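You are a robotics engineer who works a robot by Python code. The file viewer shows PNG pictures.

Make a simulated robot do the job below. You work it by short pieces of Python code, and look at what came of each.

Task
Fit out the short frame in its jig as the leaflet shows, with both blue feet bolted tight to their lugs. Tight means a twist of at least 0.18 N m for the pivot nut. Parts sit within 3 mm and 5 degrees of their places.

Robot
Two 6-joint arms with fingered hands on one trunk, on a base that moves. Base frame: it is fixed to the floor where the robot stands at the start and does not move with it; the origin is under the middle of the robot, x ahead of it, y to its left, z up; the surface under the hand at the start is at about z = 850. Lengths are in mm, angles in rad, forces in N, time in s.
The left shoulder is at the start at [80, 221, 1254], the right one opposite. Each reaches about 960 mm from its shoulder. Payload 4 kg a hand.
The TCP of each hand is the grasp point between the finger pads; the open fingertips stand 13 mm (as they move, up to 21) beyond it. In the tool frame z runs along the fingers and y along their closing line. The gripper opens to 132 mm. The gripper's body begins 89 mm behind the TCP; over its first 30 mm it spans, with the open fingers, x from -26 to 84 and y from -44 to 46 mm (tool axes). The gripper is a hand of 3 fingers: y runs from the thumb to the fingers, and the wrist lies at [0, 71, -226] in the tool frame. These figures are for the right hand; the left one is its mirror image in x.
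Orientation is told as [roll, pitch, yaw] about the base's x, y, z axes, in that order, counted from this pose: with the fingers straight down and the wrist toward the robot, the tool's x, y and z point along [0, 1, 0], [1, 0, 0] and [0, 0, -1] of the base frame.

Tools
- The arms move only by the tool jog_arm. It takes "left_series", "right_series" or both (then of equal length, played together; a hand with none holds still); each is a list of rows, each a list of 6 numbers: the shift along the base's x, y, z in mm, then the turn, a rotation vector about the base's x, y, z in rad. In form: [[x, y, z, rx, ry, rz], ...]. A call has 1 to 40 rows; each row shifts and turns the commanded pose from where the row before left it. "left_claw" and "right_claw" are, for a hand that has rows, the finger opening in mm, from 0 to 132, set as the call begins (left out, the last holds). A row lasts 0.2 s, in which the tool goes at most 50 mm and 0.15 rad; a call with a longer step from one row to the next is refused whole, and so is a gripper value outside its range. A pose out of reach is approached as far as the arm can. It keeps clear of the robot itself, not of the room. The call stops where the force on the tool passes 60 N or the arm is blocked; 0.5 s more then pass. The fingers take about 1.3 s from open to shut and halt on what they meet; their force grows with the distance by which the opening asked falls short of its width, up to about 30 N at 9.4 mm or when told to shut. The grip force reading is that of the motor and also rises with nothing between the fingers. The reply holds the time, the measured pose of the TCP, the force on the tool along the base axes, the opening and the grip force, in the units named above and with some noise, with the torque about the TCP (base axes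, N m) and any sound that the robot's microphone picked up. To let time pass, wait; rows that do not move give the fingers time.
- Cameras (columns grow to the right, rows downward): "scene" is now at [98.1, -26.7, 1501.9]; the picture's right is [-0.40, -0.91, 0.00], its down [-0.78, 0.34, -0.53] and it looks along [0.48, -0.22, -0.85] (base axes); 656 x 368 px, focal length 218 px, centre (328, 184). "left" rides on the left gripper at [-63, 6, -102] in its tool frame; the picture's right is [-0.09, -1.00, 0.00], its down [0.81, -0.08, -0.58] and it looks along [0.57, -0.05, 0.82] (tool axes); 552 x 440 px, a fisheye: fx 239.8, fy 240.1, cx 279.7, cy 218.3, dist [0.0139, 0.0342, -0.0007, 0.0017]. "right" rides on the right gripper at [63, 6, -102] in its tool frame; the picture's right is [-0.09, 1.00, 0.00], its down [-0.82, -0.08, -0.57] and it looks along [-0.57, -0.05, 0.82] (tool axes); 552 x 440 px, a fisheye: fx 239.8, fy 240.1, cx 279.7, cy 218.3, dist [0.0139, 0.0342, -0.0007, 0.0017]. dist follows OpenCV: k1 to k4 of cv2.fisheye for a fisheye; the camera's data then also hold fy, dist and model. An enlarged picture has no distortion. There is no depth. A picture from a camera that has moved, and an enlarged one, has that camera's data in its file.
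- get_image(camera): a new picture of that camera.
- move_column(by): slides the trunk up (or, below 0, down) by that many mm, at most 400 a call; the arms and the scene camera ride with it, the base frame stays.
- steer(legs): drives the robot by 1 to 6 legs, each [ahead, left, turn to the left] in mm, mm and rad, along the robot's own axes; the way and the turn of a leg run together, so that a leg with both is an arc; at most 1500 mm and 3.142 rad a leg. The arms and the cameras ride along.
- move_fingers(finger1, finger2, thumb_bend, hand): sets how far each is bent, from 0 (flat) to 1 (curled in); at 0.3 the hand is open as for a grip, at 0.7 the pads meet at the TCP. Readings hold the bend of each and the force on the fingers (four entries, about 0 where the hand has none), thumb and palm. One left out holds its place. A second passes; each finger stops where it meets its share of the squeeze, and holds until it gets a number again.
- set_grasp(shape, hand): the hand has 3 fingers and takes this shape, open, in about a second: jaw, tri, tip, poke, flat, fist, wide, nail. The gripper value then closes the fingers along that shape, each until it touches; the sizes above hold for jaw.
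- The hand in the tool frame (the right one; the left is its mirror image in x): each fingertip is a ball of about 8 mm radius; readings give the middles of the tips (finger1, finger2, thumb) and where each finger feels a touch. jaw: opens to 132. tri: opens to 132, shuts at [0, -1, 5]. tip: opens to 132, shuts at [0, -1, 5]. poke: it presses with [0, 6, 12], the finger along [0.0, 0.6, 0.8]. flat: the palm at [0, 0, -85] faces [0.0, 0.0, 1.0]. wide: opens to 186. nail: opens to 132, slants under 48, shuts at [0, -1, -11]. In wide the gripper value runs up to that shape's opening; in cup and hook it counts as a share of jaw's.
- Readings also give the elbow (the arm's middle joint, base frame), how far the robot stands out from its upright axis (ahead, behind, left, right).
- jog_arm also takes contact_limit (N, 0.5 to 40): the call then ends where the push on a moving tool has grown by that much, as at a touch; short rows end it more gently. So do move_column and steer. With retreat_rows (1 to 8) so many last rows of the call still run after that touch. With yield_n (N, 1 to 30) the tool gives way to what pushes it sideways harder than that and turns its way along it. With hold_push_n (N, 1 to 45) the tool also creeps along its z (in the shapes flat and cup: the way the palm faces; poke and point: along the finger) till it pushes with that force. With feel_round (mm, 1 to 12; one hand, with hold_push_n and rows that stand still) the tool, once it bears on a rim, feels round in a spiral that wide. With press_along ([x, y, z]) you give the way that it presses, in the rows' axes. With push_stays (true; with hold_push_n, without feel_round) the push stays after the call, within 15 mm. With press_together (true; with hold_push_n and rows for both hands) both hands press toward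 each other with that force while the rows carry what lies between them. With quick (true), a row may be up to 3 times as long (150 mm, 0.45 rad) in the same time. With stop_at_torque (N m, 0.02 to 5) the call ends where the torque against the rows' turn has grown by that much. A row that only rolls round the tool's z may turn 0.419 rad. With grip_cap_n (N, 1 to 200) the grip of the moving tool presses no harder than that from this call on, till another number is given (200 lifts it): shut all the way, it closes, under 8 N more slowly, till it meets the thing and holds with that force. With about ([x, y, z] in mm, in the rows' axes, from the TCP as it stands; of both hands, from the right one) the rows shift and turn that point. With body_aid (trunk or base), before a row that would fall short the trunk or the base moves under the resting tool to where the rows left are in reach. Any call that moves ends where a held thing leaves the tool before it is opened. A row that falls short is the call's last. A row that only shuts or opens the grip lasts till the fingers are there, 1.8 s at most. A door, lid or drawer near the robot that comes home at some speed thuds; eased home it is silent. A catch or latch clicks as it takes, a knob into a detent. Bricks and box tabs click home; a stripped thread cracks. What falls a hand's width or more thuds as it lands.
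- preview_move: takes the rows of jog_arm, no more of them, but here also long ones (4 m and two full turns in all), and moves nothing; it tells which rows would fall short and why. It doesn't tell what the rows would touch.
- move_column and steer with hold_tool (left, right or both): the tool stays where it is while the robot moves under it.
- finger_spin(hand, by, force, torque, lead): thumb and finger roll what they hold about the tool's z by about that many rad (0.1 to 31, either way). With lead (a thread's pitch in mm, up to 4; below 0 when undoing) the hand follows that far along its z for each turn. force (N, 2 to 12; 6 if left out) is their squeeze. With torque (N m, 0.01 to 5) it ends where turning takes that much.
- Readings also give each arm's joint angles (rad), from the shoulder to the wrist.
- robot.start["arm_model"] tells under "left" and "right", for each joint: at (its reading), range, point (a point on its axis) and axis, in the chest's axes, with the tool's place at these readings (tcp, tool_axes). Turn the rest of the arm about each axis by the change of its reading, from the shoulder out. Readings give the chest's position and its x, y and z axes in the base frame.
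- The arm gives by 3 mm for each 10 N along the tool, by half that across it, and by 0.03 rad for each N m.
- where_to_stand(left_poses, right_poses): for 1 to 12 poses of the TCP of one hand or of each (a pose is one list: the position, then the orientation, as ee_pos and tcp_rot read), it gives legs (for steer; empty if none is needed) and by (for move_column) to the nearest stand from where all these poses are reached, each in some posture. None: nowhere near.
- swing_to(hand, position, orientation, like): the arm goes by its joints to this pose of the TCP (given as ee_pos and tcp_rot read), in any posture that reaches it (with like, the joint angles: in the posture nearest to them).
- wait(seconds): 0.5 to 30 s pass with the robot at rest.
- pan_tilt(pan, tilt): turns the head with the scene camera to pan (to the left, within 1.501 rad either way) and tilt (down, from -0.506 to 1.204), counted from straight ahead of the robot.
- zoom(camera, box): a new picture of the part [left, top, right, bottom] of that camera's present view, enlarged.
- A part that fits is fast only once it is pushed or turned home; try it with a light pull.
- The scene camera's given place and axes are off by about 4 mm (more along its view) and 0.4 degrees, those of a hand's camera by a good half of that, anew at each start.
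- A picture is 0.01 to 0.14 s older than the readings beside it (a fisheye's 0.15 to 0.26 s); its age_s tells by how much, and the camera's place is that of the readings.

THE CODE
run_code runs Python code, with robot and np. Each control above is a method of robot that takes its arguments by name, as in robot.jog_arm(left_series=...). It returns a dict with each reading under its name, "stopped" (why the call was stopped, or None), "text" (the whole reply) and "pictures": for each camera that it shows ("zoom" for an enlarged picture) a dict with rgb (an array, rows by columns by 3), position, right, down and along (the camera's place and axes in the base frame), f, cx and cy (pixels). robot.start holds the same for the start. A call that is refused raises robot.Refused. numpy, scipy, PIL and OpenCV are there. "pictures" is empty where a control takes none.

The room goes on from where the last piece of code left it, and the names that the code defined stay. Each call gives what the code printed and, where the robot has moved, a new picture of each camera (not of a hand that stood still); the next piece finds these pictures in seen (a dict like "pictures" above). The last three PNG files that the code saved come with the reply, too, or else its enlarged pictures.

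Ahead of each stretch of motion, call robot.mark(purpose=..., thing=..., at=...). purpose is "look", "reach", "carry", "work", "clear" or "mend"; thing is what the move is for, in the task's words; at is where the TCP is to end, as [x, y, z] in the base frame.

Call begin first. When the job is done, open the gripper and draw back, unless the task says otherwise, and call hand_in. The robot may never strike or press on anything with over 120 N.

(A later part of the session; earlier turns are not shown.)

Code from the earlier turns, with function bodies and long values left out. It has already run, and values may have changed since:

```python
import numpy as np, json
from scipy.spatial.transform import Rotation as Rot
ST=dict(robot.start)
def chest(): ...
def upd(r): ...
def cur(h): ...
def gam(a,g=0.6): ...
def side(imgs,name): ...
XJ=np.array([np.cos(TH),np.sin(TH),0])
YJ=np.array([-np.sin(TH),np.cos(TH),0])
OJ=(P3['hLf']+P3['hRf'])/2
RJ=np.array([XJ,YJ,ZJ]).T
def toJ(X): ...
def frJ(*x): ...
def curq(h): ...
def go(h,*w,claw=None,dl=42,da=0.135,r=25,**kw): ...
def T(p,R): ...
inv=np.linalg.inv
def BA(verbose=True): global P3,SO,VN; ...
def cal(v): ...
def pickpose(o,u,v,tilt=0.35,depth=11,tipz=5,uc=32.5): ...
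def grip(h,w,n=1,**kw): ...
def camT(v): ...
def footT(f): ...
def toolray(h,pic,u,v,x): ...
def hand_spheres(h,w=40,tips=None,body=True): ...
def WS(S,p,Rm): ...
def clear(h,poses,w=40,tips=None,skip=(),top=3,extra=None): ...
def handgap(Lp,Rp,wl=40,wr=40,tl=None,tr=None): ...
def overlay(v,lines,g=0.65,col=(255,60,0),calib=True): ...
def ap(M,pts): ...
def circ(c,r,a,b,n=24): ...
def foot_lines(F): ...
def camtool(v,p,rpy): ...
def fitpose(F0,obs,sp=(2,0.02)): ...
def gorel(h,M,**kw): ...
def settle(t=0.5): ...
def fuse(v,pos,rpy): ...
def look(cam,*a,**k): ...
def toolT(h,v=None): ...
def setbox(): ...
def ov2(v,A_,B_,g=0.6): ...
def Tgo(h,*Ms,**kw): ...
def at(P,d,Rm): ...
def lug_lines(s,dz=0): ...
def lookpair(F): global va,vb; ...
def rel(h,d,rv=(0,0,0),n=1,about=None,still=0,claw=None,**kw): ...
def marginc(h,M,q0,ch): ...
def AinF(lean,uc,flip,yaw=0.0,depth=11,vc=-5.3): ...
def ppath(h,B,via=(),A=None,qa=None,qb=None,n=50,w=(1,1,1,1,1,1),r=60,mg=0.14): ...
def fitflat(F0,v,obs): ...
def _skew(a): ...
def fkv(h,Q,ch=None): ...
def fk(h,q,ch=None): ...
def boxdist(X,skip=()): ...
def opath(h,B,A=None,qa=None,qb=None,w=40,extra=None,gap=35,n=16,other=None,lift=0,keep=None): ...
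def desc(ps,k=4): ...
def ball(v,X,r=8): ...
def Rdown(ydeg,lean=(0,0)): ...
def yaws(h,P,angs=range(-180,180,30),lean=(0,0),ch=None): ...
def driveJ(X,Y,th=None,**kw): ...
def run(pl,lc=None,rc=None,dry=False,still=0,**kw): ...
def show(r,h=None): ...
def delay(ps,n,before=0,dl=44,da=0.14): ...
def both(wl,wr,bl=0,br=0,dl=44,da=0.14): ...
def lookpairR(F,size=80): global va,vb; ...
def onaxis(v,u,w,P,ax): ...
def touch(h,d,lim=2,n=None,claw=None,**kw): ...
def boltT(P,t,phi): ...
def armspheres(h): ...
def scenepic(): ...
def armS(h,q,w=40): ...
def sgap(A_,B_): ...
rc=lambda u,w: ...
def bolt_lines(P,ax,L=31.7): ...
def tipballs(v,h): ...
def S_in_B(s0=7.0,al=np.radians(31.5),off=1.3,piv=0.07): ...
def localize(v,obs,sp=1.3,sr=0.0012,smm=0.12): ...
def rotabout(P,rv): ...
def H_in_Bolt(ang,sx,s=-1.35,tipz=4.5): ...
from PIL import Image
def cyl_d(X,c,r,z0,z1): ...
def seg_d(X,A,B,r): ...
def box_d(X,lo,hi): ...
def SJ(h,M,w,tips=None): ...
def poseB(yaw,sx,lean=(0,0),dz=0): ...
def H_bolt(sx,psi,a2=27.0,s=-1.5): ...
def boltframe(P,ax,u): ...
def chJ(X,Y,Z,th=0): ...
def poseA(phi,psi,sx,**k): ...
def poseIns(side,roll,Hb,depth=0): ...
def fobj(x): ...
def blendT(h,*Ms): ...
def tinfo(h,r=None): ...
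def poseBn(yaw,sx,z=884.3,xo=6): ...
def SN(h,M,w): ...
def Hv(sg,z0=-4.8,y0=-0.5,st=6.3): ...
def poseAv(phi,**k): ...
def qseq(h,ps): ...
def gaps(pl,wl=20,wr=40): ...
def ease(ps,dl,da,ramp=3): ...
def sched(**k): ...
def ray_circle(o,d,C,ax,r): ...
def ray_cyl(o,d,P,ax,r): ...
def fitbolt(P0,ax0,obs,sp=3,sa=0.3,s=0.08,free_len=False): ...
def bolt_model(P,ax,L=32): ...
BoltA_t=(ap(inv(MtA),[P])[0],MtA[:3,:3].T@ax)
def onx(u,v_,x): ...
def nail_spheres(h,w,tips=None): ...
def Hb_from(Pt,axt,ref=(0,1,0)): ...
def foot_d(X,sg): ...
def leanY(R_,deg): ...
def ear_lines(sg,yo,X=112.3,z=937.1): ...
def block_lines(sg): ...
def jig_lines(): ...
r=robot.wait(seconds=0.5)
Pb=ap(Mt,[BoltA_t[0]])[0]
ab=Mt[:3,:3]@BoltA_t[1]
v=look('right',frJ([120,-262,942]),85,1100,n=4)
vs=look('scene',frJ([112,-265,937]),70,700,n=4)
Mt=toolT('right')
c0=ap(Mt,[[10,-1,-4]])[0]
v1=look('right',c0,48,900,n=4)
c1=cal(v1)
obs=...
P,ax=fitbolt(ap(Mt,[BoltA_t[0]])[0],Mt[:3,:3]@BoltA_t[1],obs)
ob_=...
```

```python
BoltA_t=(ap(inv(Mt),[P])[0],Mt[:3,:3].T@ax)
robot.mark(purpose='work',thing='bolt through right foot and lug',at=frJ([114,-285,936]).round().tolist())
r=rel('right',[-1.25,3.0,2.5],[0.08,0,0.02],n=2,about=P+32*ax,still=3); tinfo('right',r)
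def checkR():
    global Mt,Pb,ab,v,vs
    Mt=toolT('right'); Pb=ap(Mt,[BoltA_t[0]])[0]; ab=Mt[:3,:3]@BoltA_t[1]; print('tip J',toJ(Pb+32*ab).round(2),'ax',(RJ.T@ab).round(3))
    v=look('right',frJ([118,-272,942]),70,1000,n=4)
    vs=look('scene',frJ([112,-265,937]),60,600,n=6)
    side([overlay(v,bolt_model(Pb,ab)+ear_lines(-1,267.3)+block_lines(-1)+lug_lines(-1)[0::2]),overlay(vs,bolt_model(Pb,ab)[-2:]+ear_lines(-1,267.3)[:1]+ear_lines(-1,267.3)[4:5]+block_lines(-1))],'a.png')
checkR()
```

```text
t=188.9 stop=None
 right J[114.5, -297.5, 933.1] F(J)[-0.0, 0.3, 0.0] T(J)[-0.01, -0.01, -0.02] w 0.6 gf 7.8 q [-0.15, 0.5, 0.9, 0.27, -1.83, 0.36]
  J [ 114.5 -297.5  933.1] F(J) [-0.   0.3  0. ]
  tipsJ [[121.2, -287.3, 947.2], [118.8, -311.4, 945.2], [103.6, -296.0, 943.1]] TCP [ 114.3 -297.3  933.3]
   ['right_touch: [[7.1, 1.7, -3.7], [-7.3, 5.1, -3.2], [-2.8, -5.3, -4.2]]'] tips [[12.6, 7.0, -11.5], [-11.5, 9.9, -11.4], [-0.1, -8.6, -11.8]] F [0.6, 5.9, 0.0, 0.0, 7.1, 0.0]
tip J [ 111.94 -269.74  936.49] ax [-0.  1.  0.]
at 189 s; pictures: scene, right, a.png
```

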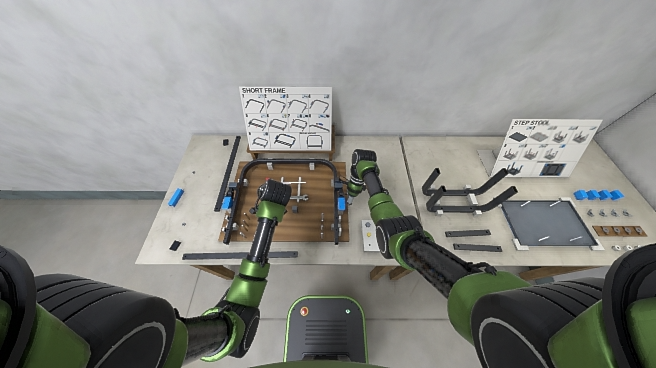

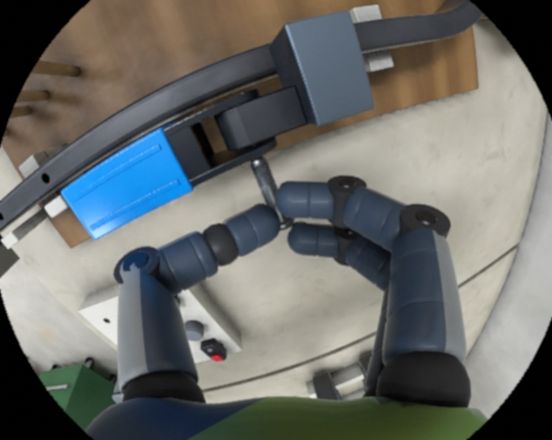

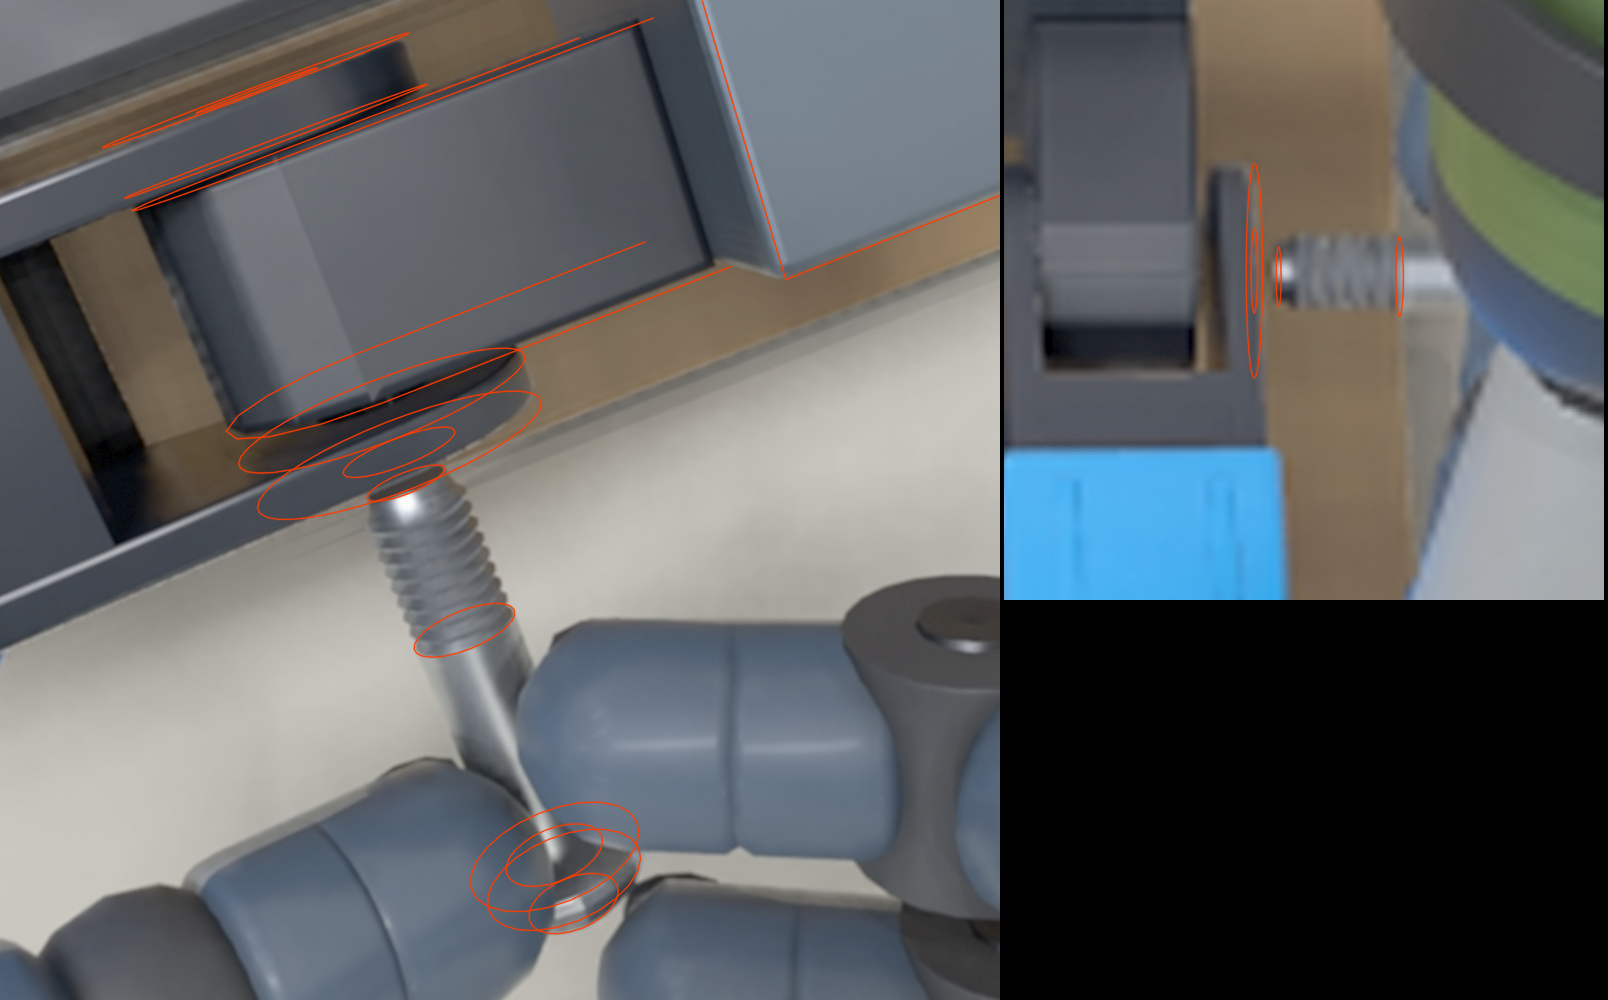

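```python
r=rel('right',[0,12.5,0.1],n=6,contact_limit=3); tinfo('right',r)
r=robot.wait(seconds=0.5); upd(r); print(RJ.T@r['right_mean force'])
checkR()
```

```text
t=190.5 stop=None
 right J[114.2, -285.3, 933.2] F(J)[-0.2, -0.1, -1.1] T(J)[0.04, 0.03, 0.04] w 0.6 gf 7.5 q [-0.17, 0.51, 0.89, 0.28, -1.82, 0.38]
  J [ 114.2 -285.3  933.2] F(J) [-0.2 -0.1 -1.1]
  tipsJ [[121.2, -275.4, 947.4], [118.8, -299.4, 945.4], [103.6, -284.0, 943.2]] TCP [ 114.3 -285.3  933.5]
   ['right_touch: [[6.7, 0.9, -4.2], [-7.1, 5.2, -3.2], [-3.1, -5.3, -3.3]]'] tips [[12.6, 7.0, -11.5], [-11.5, 9.9, -11.4], [-0.1, -8.6, -11.8]] F [0.5, 5.8, 0.0, 0.0, 6.9, 0.0]
[ 0.04  0.03 -0.04]
tip J [ 112.04 -257.65  936.74] ax [-0.  1.  0.]
at 191 s; pictures: scene, right, a.png
```

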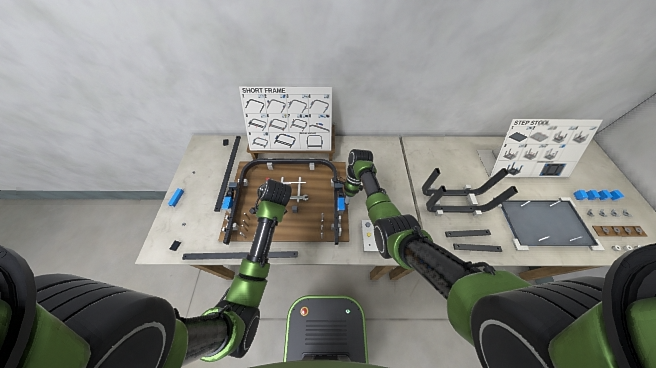

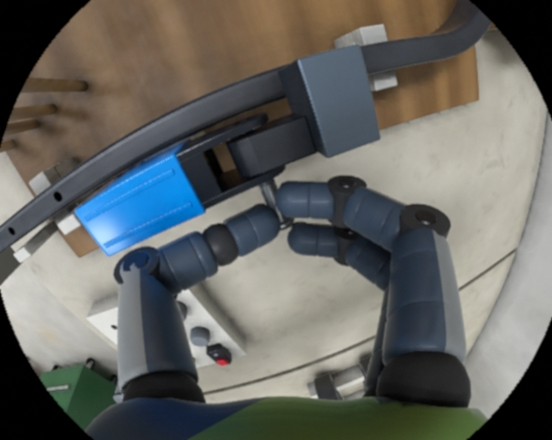

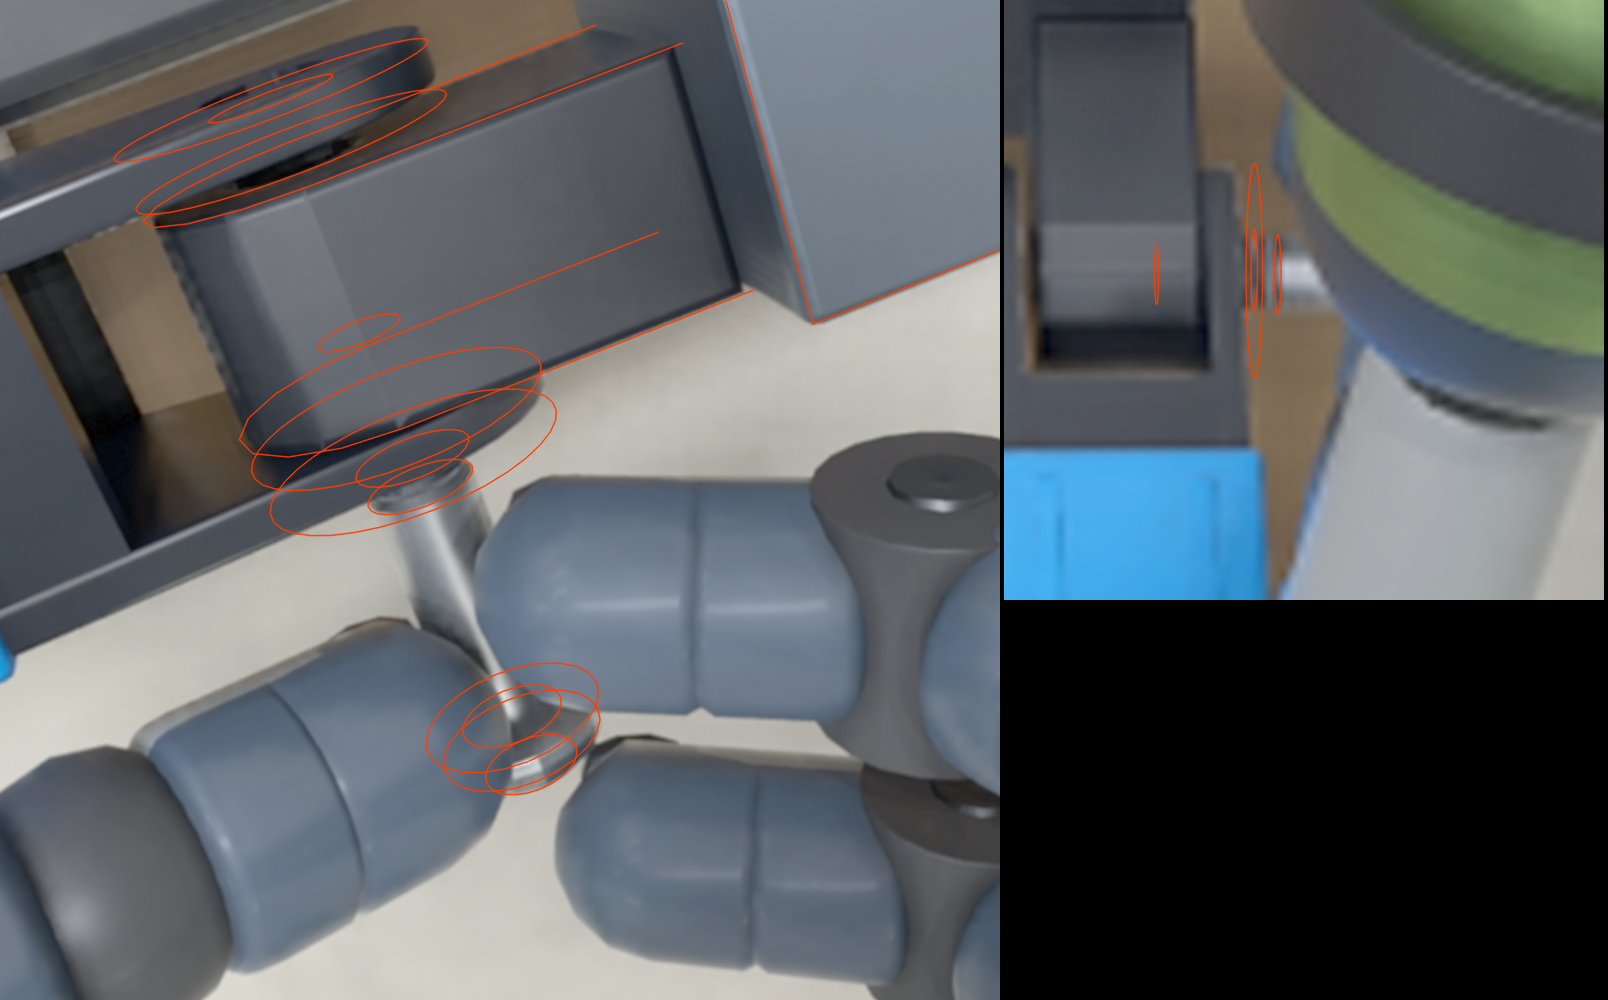

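```python
r=rel('right',[0,2.3,0],n=1,contact_limit=3); tinfo('right',r)
r=grip('right',22,n=2); tinfo('right',r)
Mt=toolT('right'); f1=np.array([12,19,-11.2])
def posePush(yawc,Yball,z=936.2,R0=None):
    R_=Rot.from_rotvec([0,0,np.radians(yawc)]).as_matrix()@(Mt[:3,:3] if R0 is None else R0); return T(frJ([112.4,Yball,z])-R_@f1,R_)
for yc in(-10,0,10,20,30):
    M=posePush(yc,-277.5); X,r_=SN('right',M,22); d=foot_d(X,-1)-r_
    print(yc,(RJ.T@M[:3,0]).round(2),'finger %.1f %.1f thumb %.1f body %.0f'%(d[:5].min(),d[5:14].min(),d[28:42].min(),d[42:].min()),marginc('right',M,curq('right'),chest()))
v=look('right',frJ([118,-275,942]),70,900,n=3)
Image.fromarray(overlay(v,bolt_model(frJ([112.3,-287.6,937.1]),YJ)+block_lines(-1))).save('a.png')
```

```text
t=191.7 stop=None
 right J[114.5, -282.5, 932.3] F(J)[0.7, 0.3, -0.1] T(J)[0.02, 0.02, 0.01] w 0.1 gf 8.3 q [-0.18, 0.51, 0.88, 0.28, -1.81, 0.38]
  J [ 114.5 -282.5  932.3] F(J) [ 0.7  0.3 -0.1]
  tipsJ [[120.2, -273.4, 945.6], [118.8, -296.7, 944.5], [103.6, -281.4, 942.3]] TCP [ 114.4 -282.7  932.5]
   ['right_touch: [[7.0, 0.9, -3.6], [-7.1, 5.2, -3.2], [-3.2, -4.7, -4.2]]'] tips [[11.6, 6.0, -11.0], [-11.5, 9.9, -11.4], [-0.1, -8.6, -11.8]] F [0.4, 5.4, 0.0, 0.1, 6.6, 0.1]
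t=193.1 stop=None
 right J[114.5, -282.5, 932.3] F(J)[0.9, -0.4, 1.1] T(J)[0.03, -0.02, -0.02] w 21.9 gf 0.1 q [-0.18, 0.51, 0.88, 0.28, -1.81, 0.38]
  tips [[12.6, 19.3, -10.5], [-11.6, 18.1, -10.9], [-0.3, -20.1, -12.5]] forces [0.0, 0.1, 0.1, 0.1, 0.1, 0.0]
  tipsJ [[133.2, -275.6, 948.0], [126.8, -298.8, 945.6], [92.5, -279.0, 940.7]] TCP [ 114.4 -282.7  932.6]
   [] tips [[12.6, 19.3, -10.5], [-11.6, 18.1, -10.9], [-0.3, -20.1, -12.5]] F [0.0, 0.1, 0.1, 0.1, 0.1, 0.0]
-10 [0.38 0.92 0.1 ] finger 2.2 11.7 thumb -10.4 body 43 (0.24, [-0.18, 0.43, 0.0, 0.96, 0.35, -1.77, 0.56])
0 [0.22 0.97 0.1 ] finger 2.2 9.8 thumb -5.0 body 45 (0.2, [-0.18, 0.46, 0.0, 0.93, 0.28, -1.81, 0.38])
10 [0.04 0.99 0.1 ] finger 2.2 7.9 thumb 8.9 body 48 (0.17, [-0.18, 0.48, 0.0, 0.89, 0.2, -1.83, 0.2])
20 [-0.13  0.99  0.1 ] finger 1.3 6.0 thumb 17.5 body 53 (0.16, [-0.18, 0.51, 0.0, 0.85, 0.12, -1.84, 0.03])
30 [-0.3   0.95  0.1 ] finger -0.4 3.1 thumb 23.4 body 56 (0.17, [-0.18, 0.53, 0.0, 0.8, 0.03, -1.84, -0.15])
at 195 s; pictures: scene, right, a.png
```

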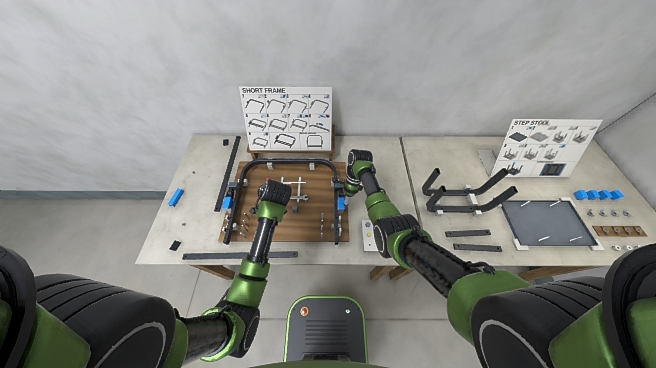

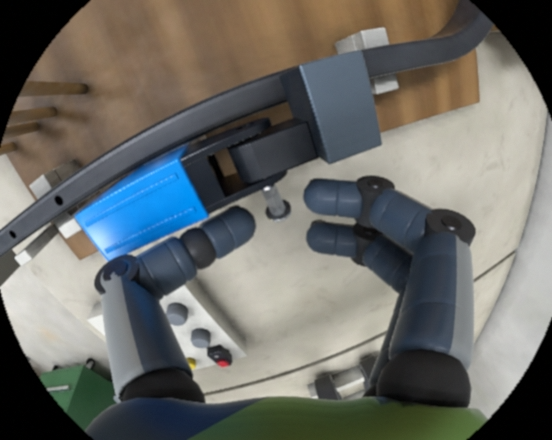

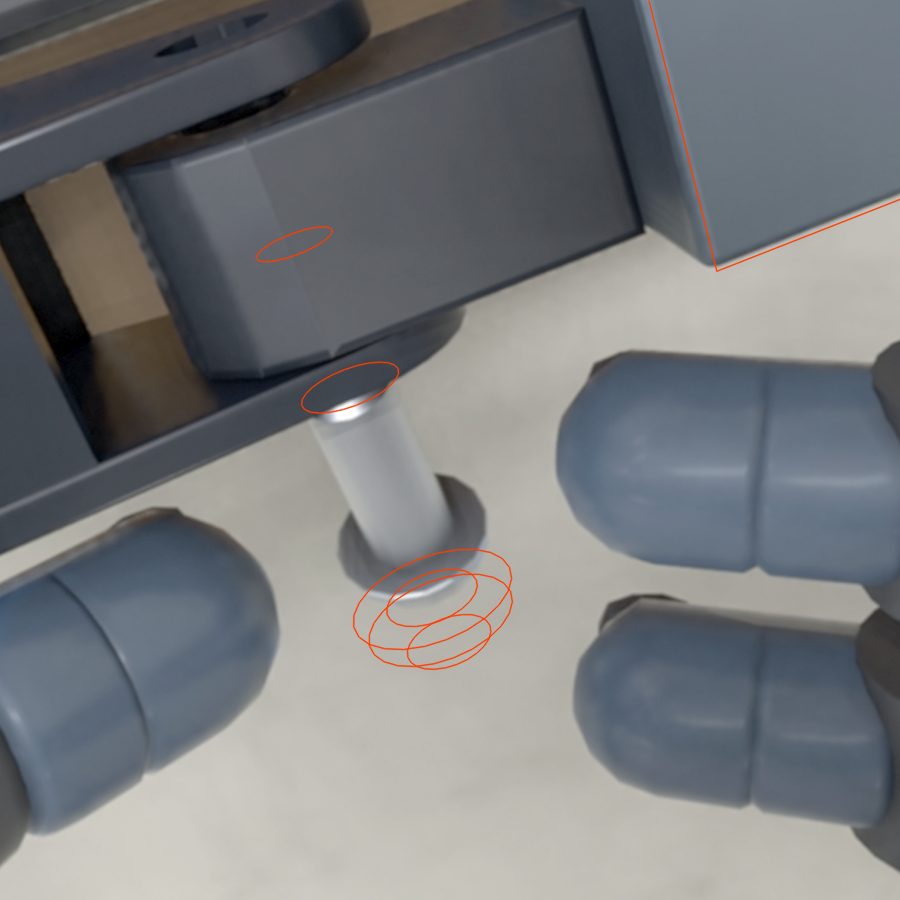

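```python
v1=look('right',frJ([112,-280,932]),45,700,n=1)
vs=look('scene',frJ([112,-265,937]),60,600,n=1)
side([gam(v1['rgb'],0.6),gam(vs['rgb'],0.6)],'a.png')
```

```text
at 201 s; pictures: a.png
```

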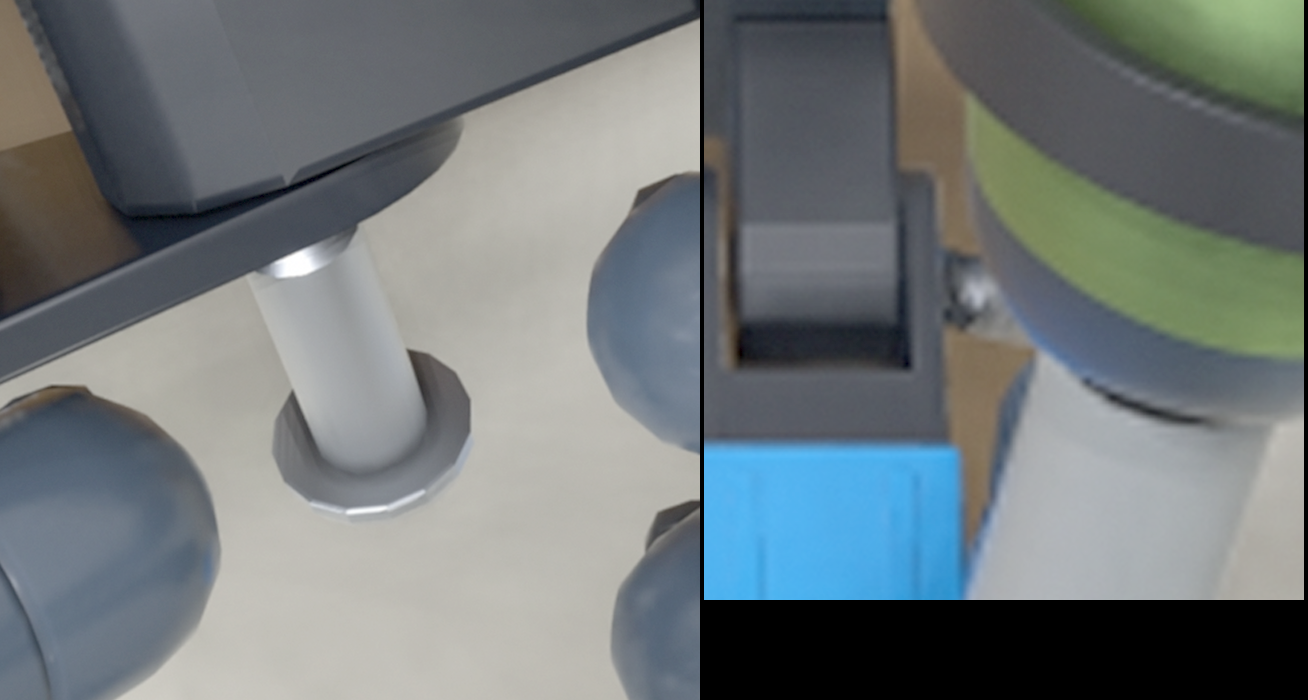

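```python
th_=np.array([0,-9.6,-12.3]); fi_=np.array([12,9.0,-11.2]); midV=(th_+fi_)/2
RV=Rot.from_rotvec(-YJ*np.radians(5)).as_matrix()@Rot.from_rotvec(XJ*0.08).as_matrix()@Rdown(-33)
def poseV(Y,z,X=112.5): return T(frJ([X,Y,z])-RV@midV,RV)
for Y,z in((-302,917),(-291.8,919.8),(-288,927.5),(-283.8,929.7),(-280,931)):
    X,r_=SN('right',poseV(Y,z),2); d=foot_d(X,-1)-r_; print(Y,z,'finger %.1f thumb %.1f'%(d[:14].min(),d[28:42].min()))
print(marginc('right',poseV(-303,942),curq('right'),chest()))
robot.mark(purpose='work',thing='push the right bolt home',at=poseV(-284,930)[:3,3].round().tolist())
w_=blendT('right',poseV(-306,944),poseV(-303,917))
r=go('right',w_[0],dl=10,da=0.12)
r=go('right',w_[1],dl=10,claw=2,still=2); tinfo('right',r)
v1=look('right',frJ([112,-283,928]),55,800,n=2)
a24=np.array([0,0.914,0.407])
Image.fromarray(overlay(v1,bolt_model(frJ([112.5,-286.4,926.6]),RJ@a24)[:2]+tipballs(v1,'right'))).save('a.png')
```

```text
-302 917 finger 28.8 thumb 3.3
-291.8 919.8 finger 18.4 thumb -6.4
-288 927.5 finger 13.1 thumb -4.1
-283.8 929.7 finger 8.7 thumb -6.0
-280 931 finger 4.9 thumb -8.9
(0.22, [-0.08, 0.59, 0.0, 0.71, 0.47, -1.78, 0.6])
 right: 4 rows, ik err 0.0000, margins [1.69 0.98 0.69 2.39 0.2  2.41], end q [-0.07  0.59  0.    0.72  0.47 -1.79  0.6 ], elbow zmin 1269
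t=203.0 stop=None
 right J[110.4, -310.1, 931.8] F(J)[-1.0, -0.0, 0.2] T(J)[0.0, 0.0, 0.03] w 22.2 gf 0.0 q [-0.08, 0.57, 0.76, 0.47, -1.81, 0.61]
  right J [ 110.4 -310.1  931.8]  miss(J) [-0.3 -0.   0.4] rot miss [-7.  1.  2.]
 right: 3 rows, ik err 0.0000, margins [1.79 1.04 0.46 2.39 0.21 2.4 ], end q [-0.08  0.66  0.    0.49  0.46 -1.66  0.53], elbow zmin 1282
t=205.4 stop=None
 right J[109.7, -308.9, 908.0] F(J)[0.1, 0.6, -0.6] T(J)[0.02, 0.03, 0.01] w 0.2 gf 8.1 q [-0.08, 0.63, 0.56, 0.47, -1.69, 0.55]
  right J [ 109.7 -308.9  908. ]  miss(J) [-1.  -1.8  3.6] rot miss [4. 1. 4.]
  tipsJ [[118.0, -301.2, 919.9], [105.1, -321.9, 918.5], [105.2, -307.8, 920.8]] TCP [ 109.8 -308.6  907.3]
   [] tips [[12.1, 3.2, -11.1], [-12.3, 3.5, -12.6], [-0.2, -3.9, -13.7]] F [0.0, 0.0, 0.1, 0.1, 0.0, 0.0]
at 207 s; pictures: scene, right, a.png
```

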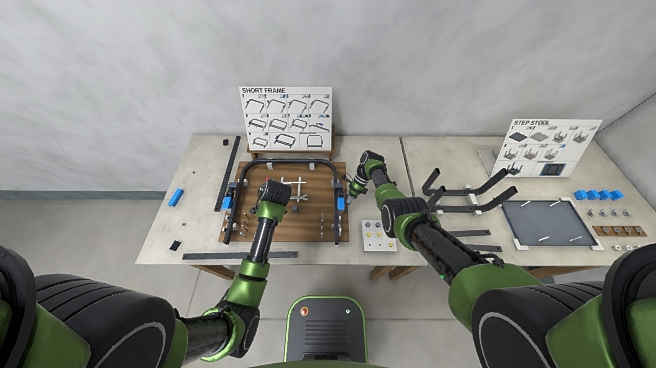

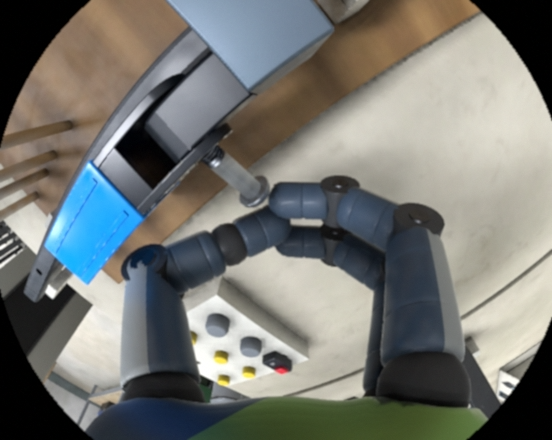

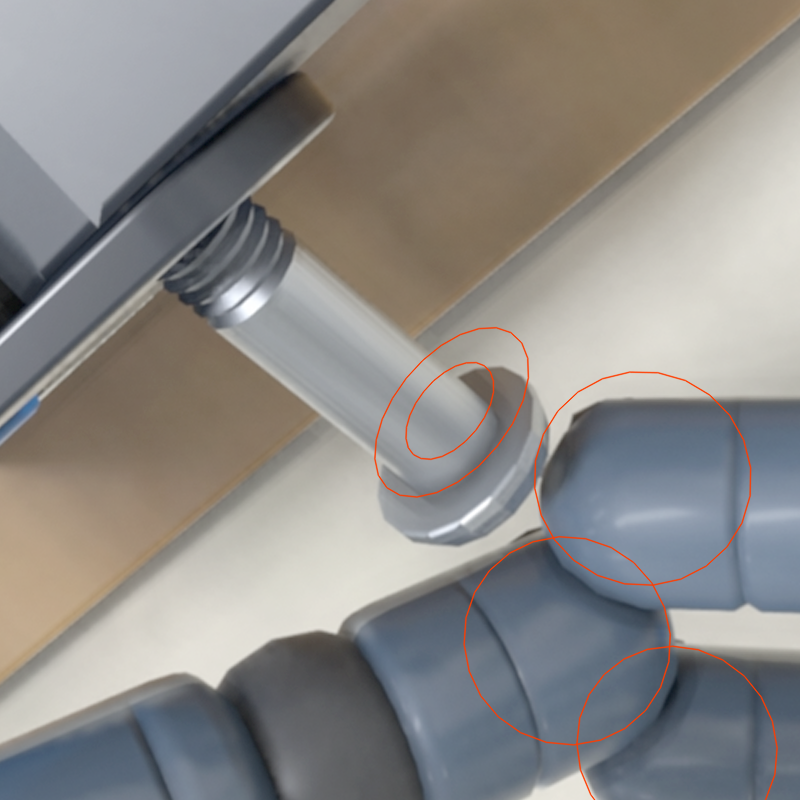

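```python
Mt=toolT('right',v1); c1=cal(v1)
obs=[(c1,'c',0,6.9,[(380,497),(392,522),(420,533),(455,526),(495,500),(525,462),(535,430),(528,395),(505,372),(485,368)],0.15),
     (c1,'c',20,3.95,[(222,327),(250,320),(280,288),(297,248)],0.2),(c1,'s',0,3.95,[(225,332),(400,472),(300,250),(460,378)],0.12)]
Pd,axd=fitbolt(frJ([112,-288,925]),RJ@a24,obs); PdJ=toJ(Pd); adJ=RJ.T@axd; t_=(-265.4-PdJ[1])/adJ[1]; mouth=PdJ+adJ*t_
print('head',PdJ.round(1),'ax',adJ.round(2),'mouth',mouth.round(1),'inside',32-t_)
tf=np.array([12.1,3.2,-11.1]); tt=np.array([-0.2,-3.9,-13.2]); mV=(tf+tt)/2
Sc=nail_spheres('right',-8)
def RVf(yaw,tilt,tau): return Rot.from_rotvec(-YJ*np.radians(tau)).as_matrix()@Rot.from_rotvec(XJ*np.radians(tilt)).as_matrix()@Rdown(yaw)
pathV=[(-299.5,908.5),(-294.5,911.5),(-293.8,919),(-292.8,924),(-290,928.3),(-287,931),(-282.5,933.3),(-275.5,934.5)]
best=None
for yaw in(-40,-48,-56):
  for tilt in(15,22,30):
    for tau in(10,16,22):
        R_=RVf(yaw,tilt,tau); ln=RJ.T@R_@(tf-tt); cl=1e9
        for Y,z in pathV[1:7]:
            W=WS(Sc,frJ([112.3,Y,z])-R_@mV,R_); cl=min(cl,(foot_d((W[:,:3]-OJ)@RJ,-1)-W[:,3])[7:].min())
        m,q=marginc('right',T(frJ([112.3,-299,908])-R_@mV,R_),curq('right'),chest())
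        cost=abs(ln[1])+abs(ln[2])*0.6+max(0,3-cl)*3+max(0,0.5-q[3])*40+(100 if m<0.05 else 0)+tilt*0.03
        if best is None or cost<best[0]: best=(cost,yaw,tilt,tau,ln.round(1),cl,m,q)
print(best); RV=RVf(*best[1:4]); lnV=best[4]
def poseV(Y,z,X=112.3): return T(frJ([X,Y,z])-RV@mV,RV)
Xh=float(np.clip(112.3+(PdJ[0]-mouth[0])*1.15,108,116))+0.5*lnV[1]
dYb=toJ(Mt[:3,3])-toJ(cur('right')[0])
def goV(pts,**k):
    return go('right',*[(poseV(*p_)[:3,3]-RJ@dYb,RV) for p_ in pts],r=3,**k)
r=goV([(-305,912,Xh),(-300,908.5,Xh)],dl=8,da=0.14)
r=goV([(-294.5,911.5,Xh),(-293.8,919,(Xh+112.3)/2)],dl=4,contact_limit=6); tinfo('right',r)
if not r['stopped']:
    r=goV([(-292.8,924),(-290,928.3)],dl=4,contact_limit=6,still=1); tinfo('right',r)
v1=look('right',frJ([112,-276,934]),55,800,n=2)
Image.fromarray(overlay(v1,bolt_model(frJ([112.3,-280,935]),RJ@[0,0.99,0.12])[:2]+tipballs(v1,'right'))).save('a.png')
```

```text
res/sig [-1.7  0.1  0.9 -0.2 -1.6 -2.4 -1.3  2.1  1.3 -1.   2.   0.3  0.4  0.6 -2.9 -2.  -4.5  0.2] 
 sd [0.18 0.13 0.48 0.01 0.01]
head [ 110.8 -289.1  926. ] ax [0.   0.93 0.38] mouth [ 110.8 -265.4  935.6] inside 6.402857349624995
(np.float64(13.459920638229097), -40, 30, 22, array([12.1,  5.3,  5.6]), np.float64(1.6789760502331408), 0.27, [0.08, 0.55, 0.0, 0.52, 0.8, -1.58, 0.06])
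 right: 5 rows, ik err 0.0000, margins [1.78 0.99 0.47 2.07 0.32 2.47], end q [ 0.09  0.56  0.    0.5   0.79 -1.58  0.05], elbow zmin 1270
t=211.1 stop=None
 right J[118.6, -298.4, 892.4] F(J)[0.5, 0.5, -0.1] T(J)[0.03, -0.01, 0.03] w 0.2 gf 8.1 q [0.08, 0.56, 0.48, 0.8, -1.57, 0.05]
  right J [ 118.6 -298.4  892.4]  miss(J) [ 2.3 -0.1 -3.5] rot miss [ 1.  0. -2.]
 right: 5 rows, ik err 0.0000, margins [1.78 0.96 0.37 2.06 0.38 2.88], end q [ 0.07  0.5   0.    0.64  0.8  -1.62  0.12], elbow zmin 1264
t=213.4 stop=None
 right J[114.7, -291.0, 907.7] F(J)[0.4, -0.0, 0.8] T(J)[0.02, -0.02, 0.0] w 0.2 gf 3.5 q [0.07, 0.48, 0.68, 0.81, -1.64, 0.14]
  right J [ 114.7 -291.   907.7]  miss(J) [-0.3  1.1  1.3] rot miss [ 2.  2. -2.]
  tipsJ [[120.0, -291.6, 924.4], [108.6, -306.3, 909.5], [106.5, -294.1, 917.4]] TCP [ 114.7 -290.9  907.8]
   [] tips [[11.8, 4.5, -12.0], [-12.0, 3.5, -11.0], [-0.2, -5.2, -11.9]] F [0.0, 0.0, 0.0, 0.1, 0.1, 0.0]
 right: 3 rows, ik err 0.0000, margins [1.8  0.93 0.61 2.05 0.35 2.84], end q [ 0.07  0.47  0.    0.72  0.81 -1.66  0.16], elbow zmin 1257
t=214.5 stop=None
 right J[111.5, -288.3, 917.0] F(J)[0.8, 0.1, 0.6] T(J)[-0.01, -0.01, 0.02] w 0.2 gf 4.0 q [0.07, 0.45, 0.76, 0.81, -1.67, 0.18]
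  right J [ 111.5 -288.3  917. ]  miss(J) [-2.1  0.   1.3] rot miss [ 0.  2. -0.]
  tipsJ [[117.1, -289.0, 933.4], [105.8, -303.8, 918.5], [103.7, -291.5, 926.3]] TCP [ 111.9 -288.4  916.8]
   [] tips [[11.8, 4.5, -12.0], [-12.0, 3.5, -11.0], [-0.2, -5.2, -11.9]] F [0.1, 0.0, 0.0, 0.0, 0.0, 0.1]
at 215 s; pictures: scene, right, a.png
```

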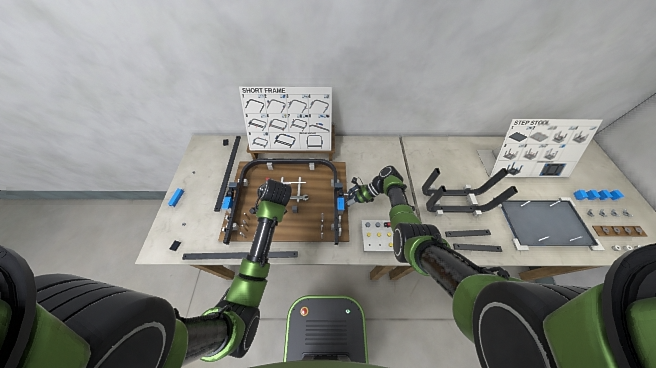

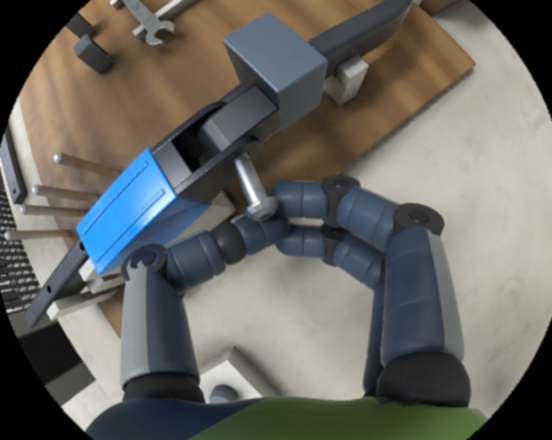

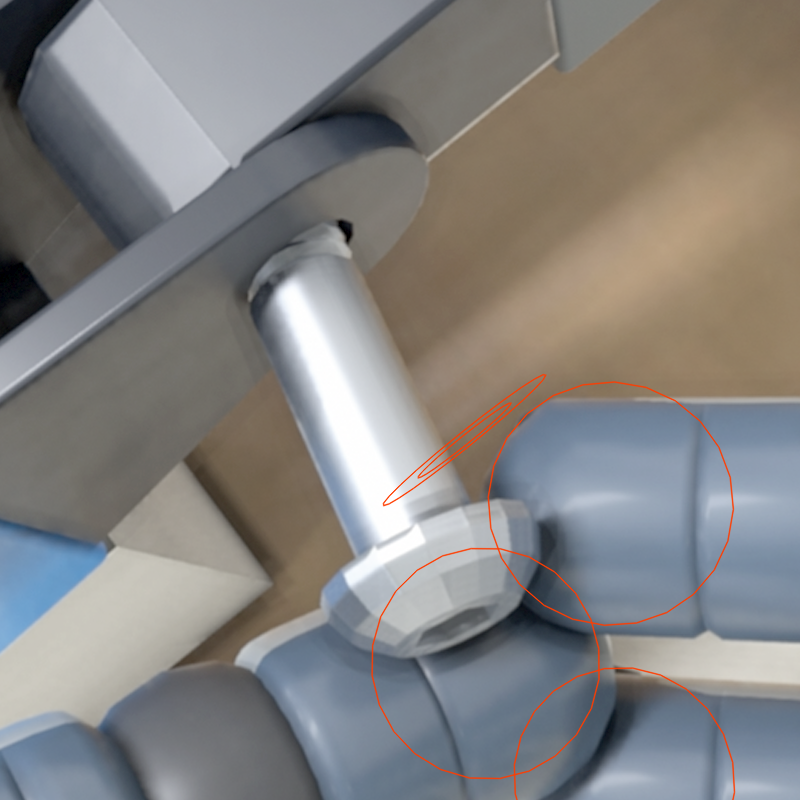

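```python
v1=look('right',frJ([112,-276,934]),55,800,n=2); Mt=toolT('right',v1); c1=cal(v1)
obs=[(c1,'c',0,6.9,[(322,600),(335,572),(370,548),(420,520),(470,503),(510,499),(528,505)],0.15),
     (c1,'p',-4.6,0,[(456,632)],0.3),
     (c1,'c',20,3.95,[(262,285),(300,262),(340,255)],0.4),(c1,'s',0,3.95,[(258,325),(355,552),(355,265),(465,498)],0.12)]
Pd,axd=fitbolt(frJ([108,-285,938]),YJ,obs); PdJ=toJ(Pd); adJ=RJ.T@axd; t_=(-265.4-PdJ[1])/adJ[1]; mouth=PdJ+adJ*t_
print('head',PdJ.round(1),'ax',adJ.round(2),'mouth',mouth.round(1),'inside',32-t_)
vs=look('scene',frJ([112,-270,937]),70,600,n=2)
side([overlay(v1,bolt_model(Pd,axd)+ear_lines(-1,265.4)[:1]+ear_lines(-1,265.4)[4:5]+lug_lines(-1)[2:3]),overlay(vs,bolt_model(Pd,axd))],'a.png')
tinfo('right'); print(ST['time_s'])
```

```text
res/sig [ 0.1  0.4 -0.5  0.2  0.2  0.1  1.3  1.4  1.5  0.1  0.5  0.5  0.5 -1.5 -0.6 -1.3 -1.5] 
 sd [0.07 0.27 0.94 0.01 0.02]
head [ 105.9 -285.2  940.7] ax [ 0.21  0.96 -0.15] mouth [ 110.3 -265.4  937.5] inside 11.470602886431774
  tipsJ [[117.1, -289.0, 933.4], [105.8, -303.8, 918.5], [103.7, -291.5, 926.3]] TCP [ 111.9 -288.4  916.8]
   [] tips [[11.8, 4.5, -12.0], [-12.0, 3.5, -11.0], [-0.2, -5.2, -11.9]] F [0.1, 0.0, 0.0, 0.0, 0.0, 0.1]
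214.5
at 215 s; pictures: a.png
```

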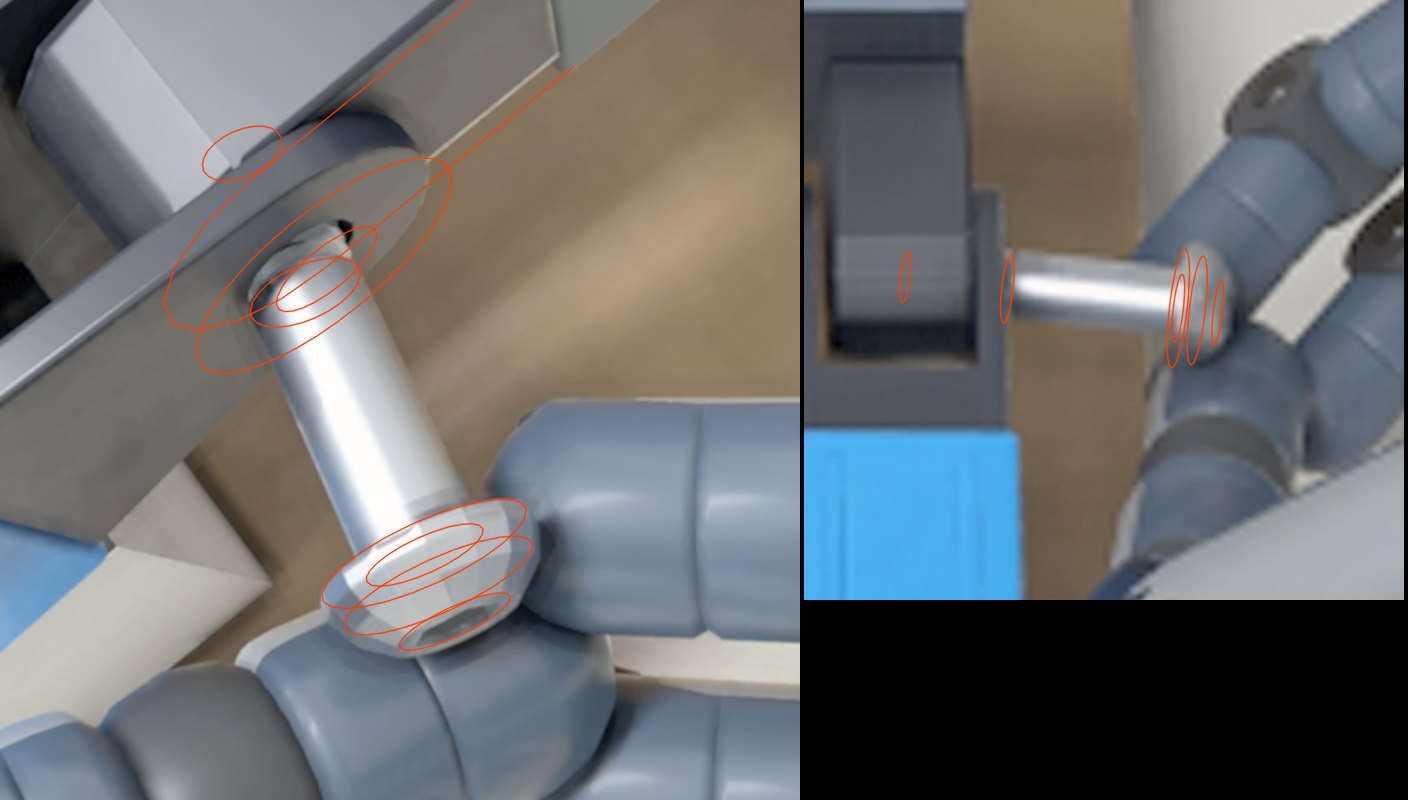

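```python
r=rel('right',[4.2,-3.8,0.8],n=3,still=3); tinfo('right',r)
def lookBoltR(name='a.png'):
    global v1,vs,Mt
    v1=look('right',frJ([112,-276,934]),55,800,n=2); Mt=toolT('right',v1)
    vs=look('scene',frJ([112,-270,937]),70,600,n=2)
    L=bolt_model(frJ([112.3,-285.4,937.1]),YJ)[:4]+ear_lines(-1,265.4)[:1]
    side([overlay(v1,L),overlay(vs,L)],name)
lookBoltR()
```

```text
t=216.3 stop=None
 right J[116.2, -292.1, 916.4] F(J)[-0.3, -0.2, -0.7] T(J)[0.03, 0.0, 0.03] w 0.2 gf 8.0 q [0.08, 0.47, 0.73, 0.81, -1.67, 0.16]
  J [ 116.2 -292.1  916.4] F(J) [-0.3 -0.2 -0.7]
  tipsJ [[121.6, -292.9, 933.2], [110.2, -307.6, 918.2], [109.4, -295.8, 926.0]] TCP [ 116.3 -292.2  916.6]
   [] tips [[11.8, 4.5, -12.0], [-12.0, 3.5, -11.0], [0.1, -3.9, -11.6]] F [0.0, 0.0, 0.1, 0.1, 0.0, 0.0]
at 219 s; pictures: scene, right, a.png
```

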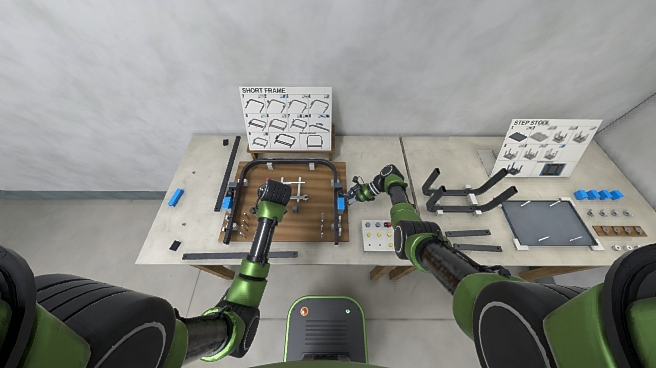

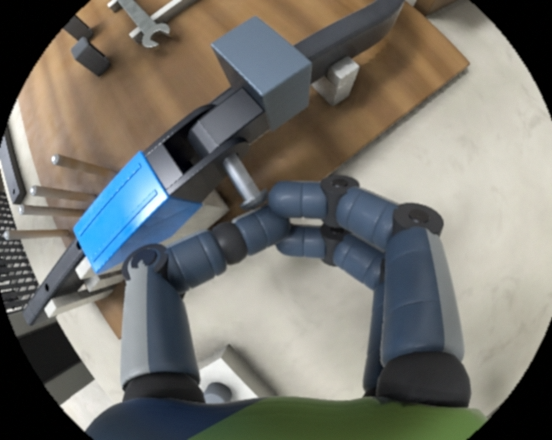

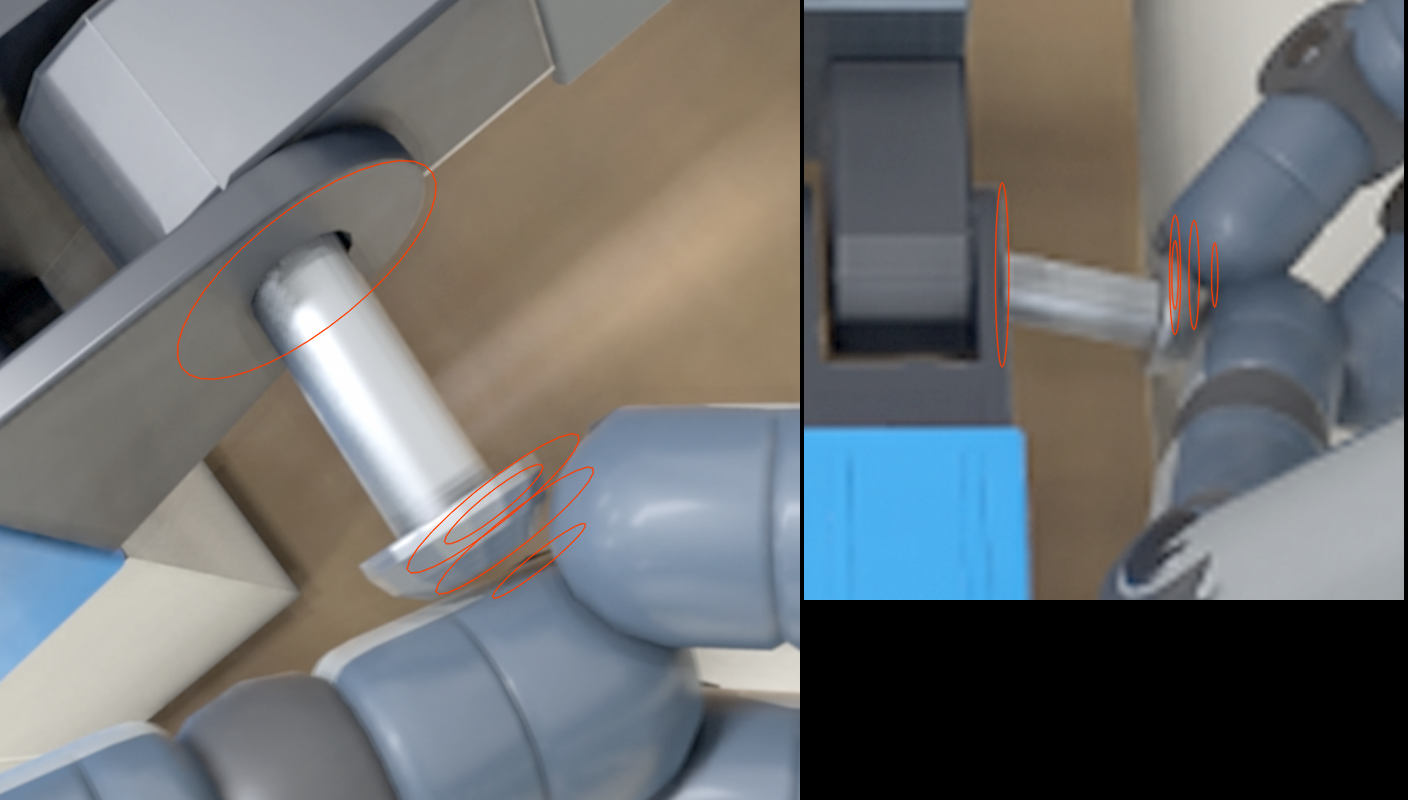

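```python
def rows(h,ds,still=0,claw=None,about=None,**kw):
    """rows in jig axes; each [dx,dy,dz] or with a turn"""
    rw=[np.r_[RJ@np.array(d[:3],float),RJ@np.array(d[3:] if len(d)>3 else [0,0,0],float)].round(4).tolist() for d in ds]+[[0]*6]*still
    a={h+'_series':rw}
    if claw is not None: a[h+'_claw']=claw
    if about is not None: a['about']=(np.array(about)-cur(h)[0]).round(1).tolist()
    r=show(robot.jog_arm(**a,**kw),h); return r
r=rows('right',[(0.7,2,1.2),(0.5,1.5,1.5),(0,2,1),(0,3,0.3),(0,3.5,0)],contact_limit=4,still=2); tinfo('right',r)
lookBoltR()
```

```text
t=222.7 stop=stopped in row 6 (right hand): the force on the tool changed by as much as was asked; the commanded pose now lies on the row's line, as far along as the tool got
 right J[117.7, -283.2, 919.7] F(J)[0.3, -2.8, -0.3] T(J)[0.03, -0.02, -0.02] w 0.2 gf 7.6 q [0.06, 0.47, 0.75, 0.82, -1.66, 0.18]
  >> stopped in row 6 (right hand): the force on the tool changed by as much as was asked; the commanded pose now lies on the row's line, as far along as the tool got
  tipsJ [[123.0, -284.3, 936.8], [111.7, -299.0, 921.9], [109.5, -287.8, 930.8]] TCP [ 117.8 -283.6  920.2]
   [] tips [[11.8, 4.5, -12.0], [-12.0, 3.5, -11.0], [-0.3, -4.7, -13.3]] F [0.0, 0.0, 0.0, 0.1, 0.0, 0.1]
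at 223 s; pictures: scene, right, a.png
```

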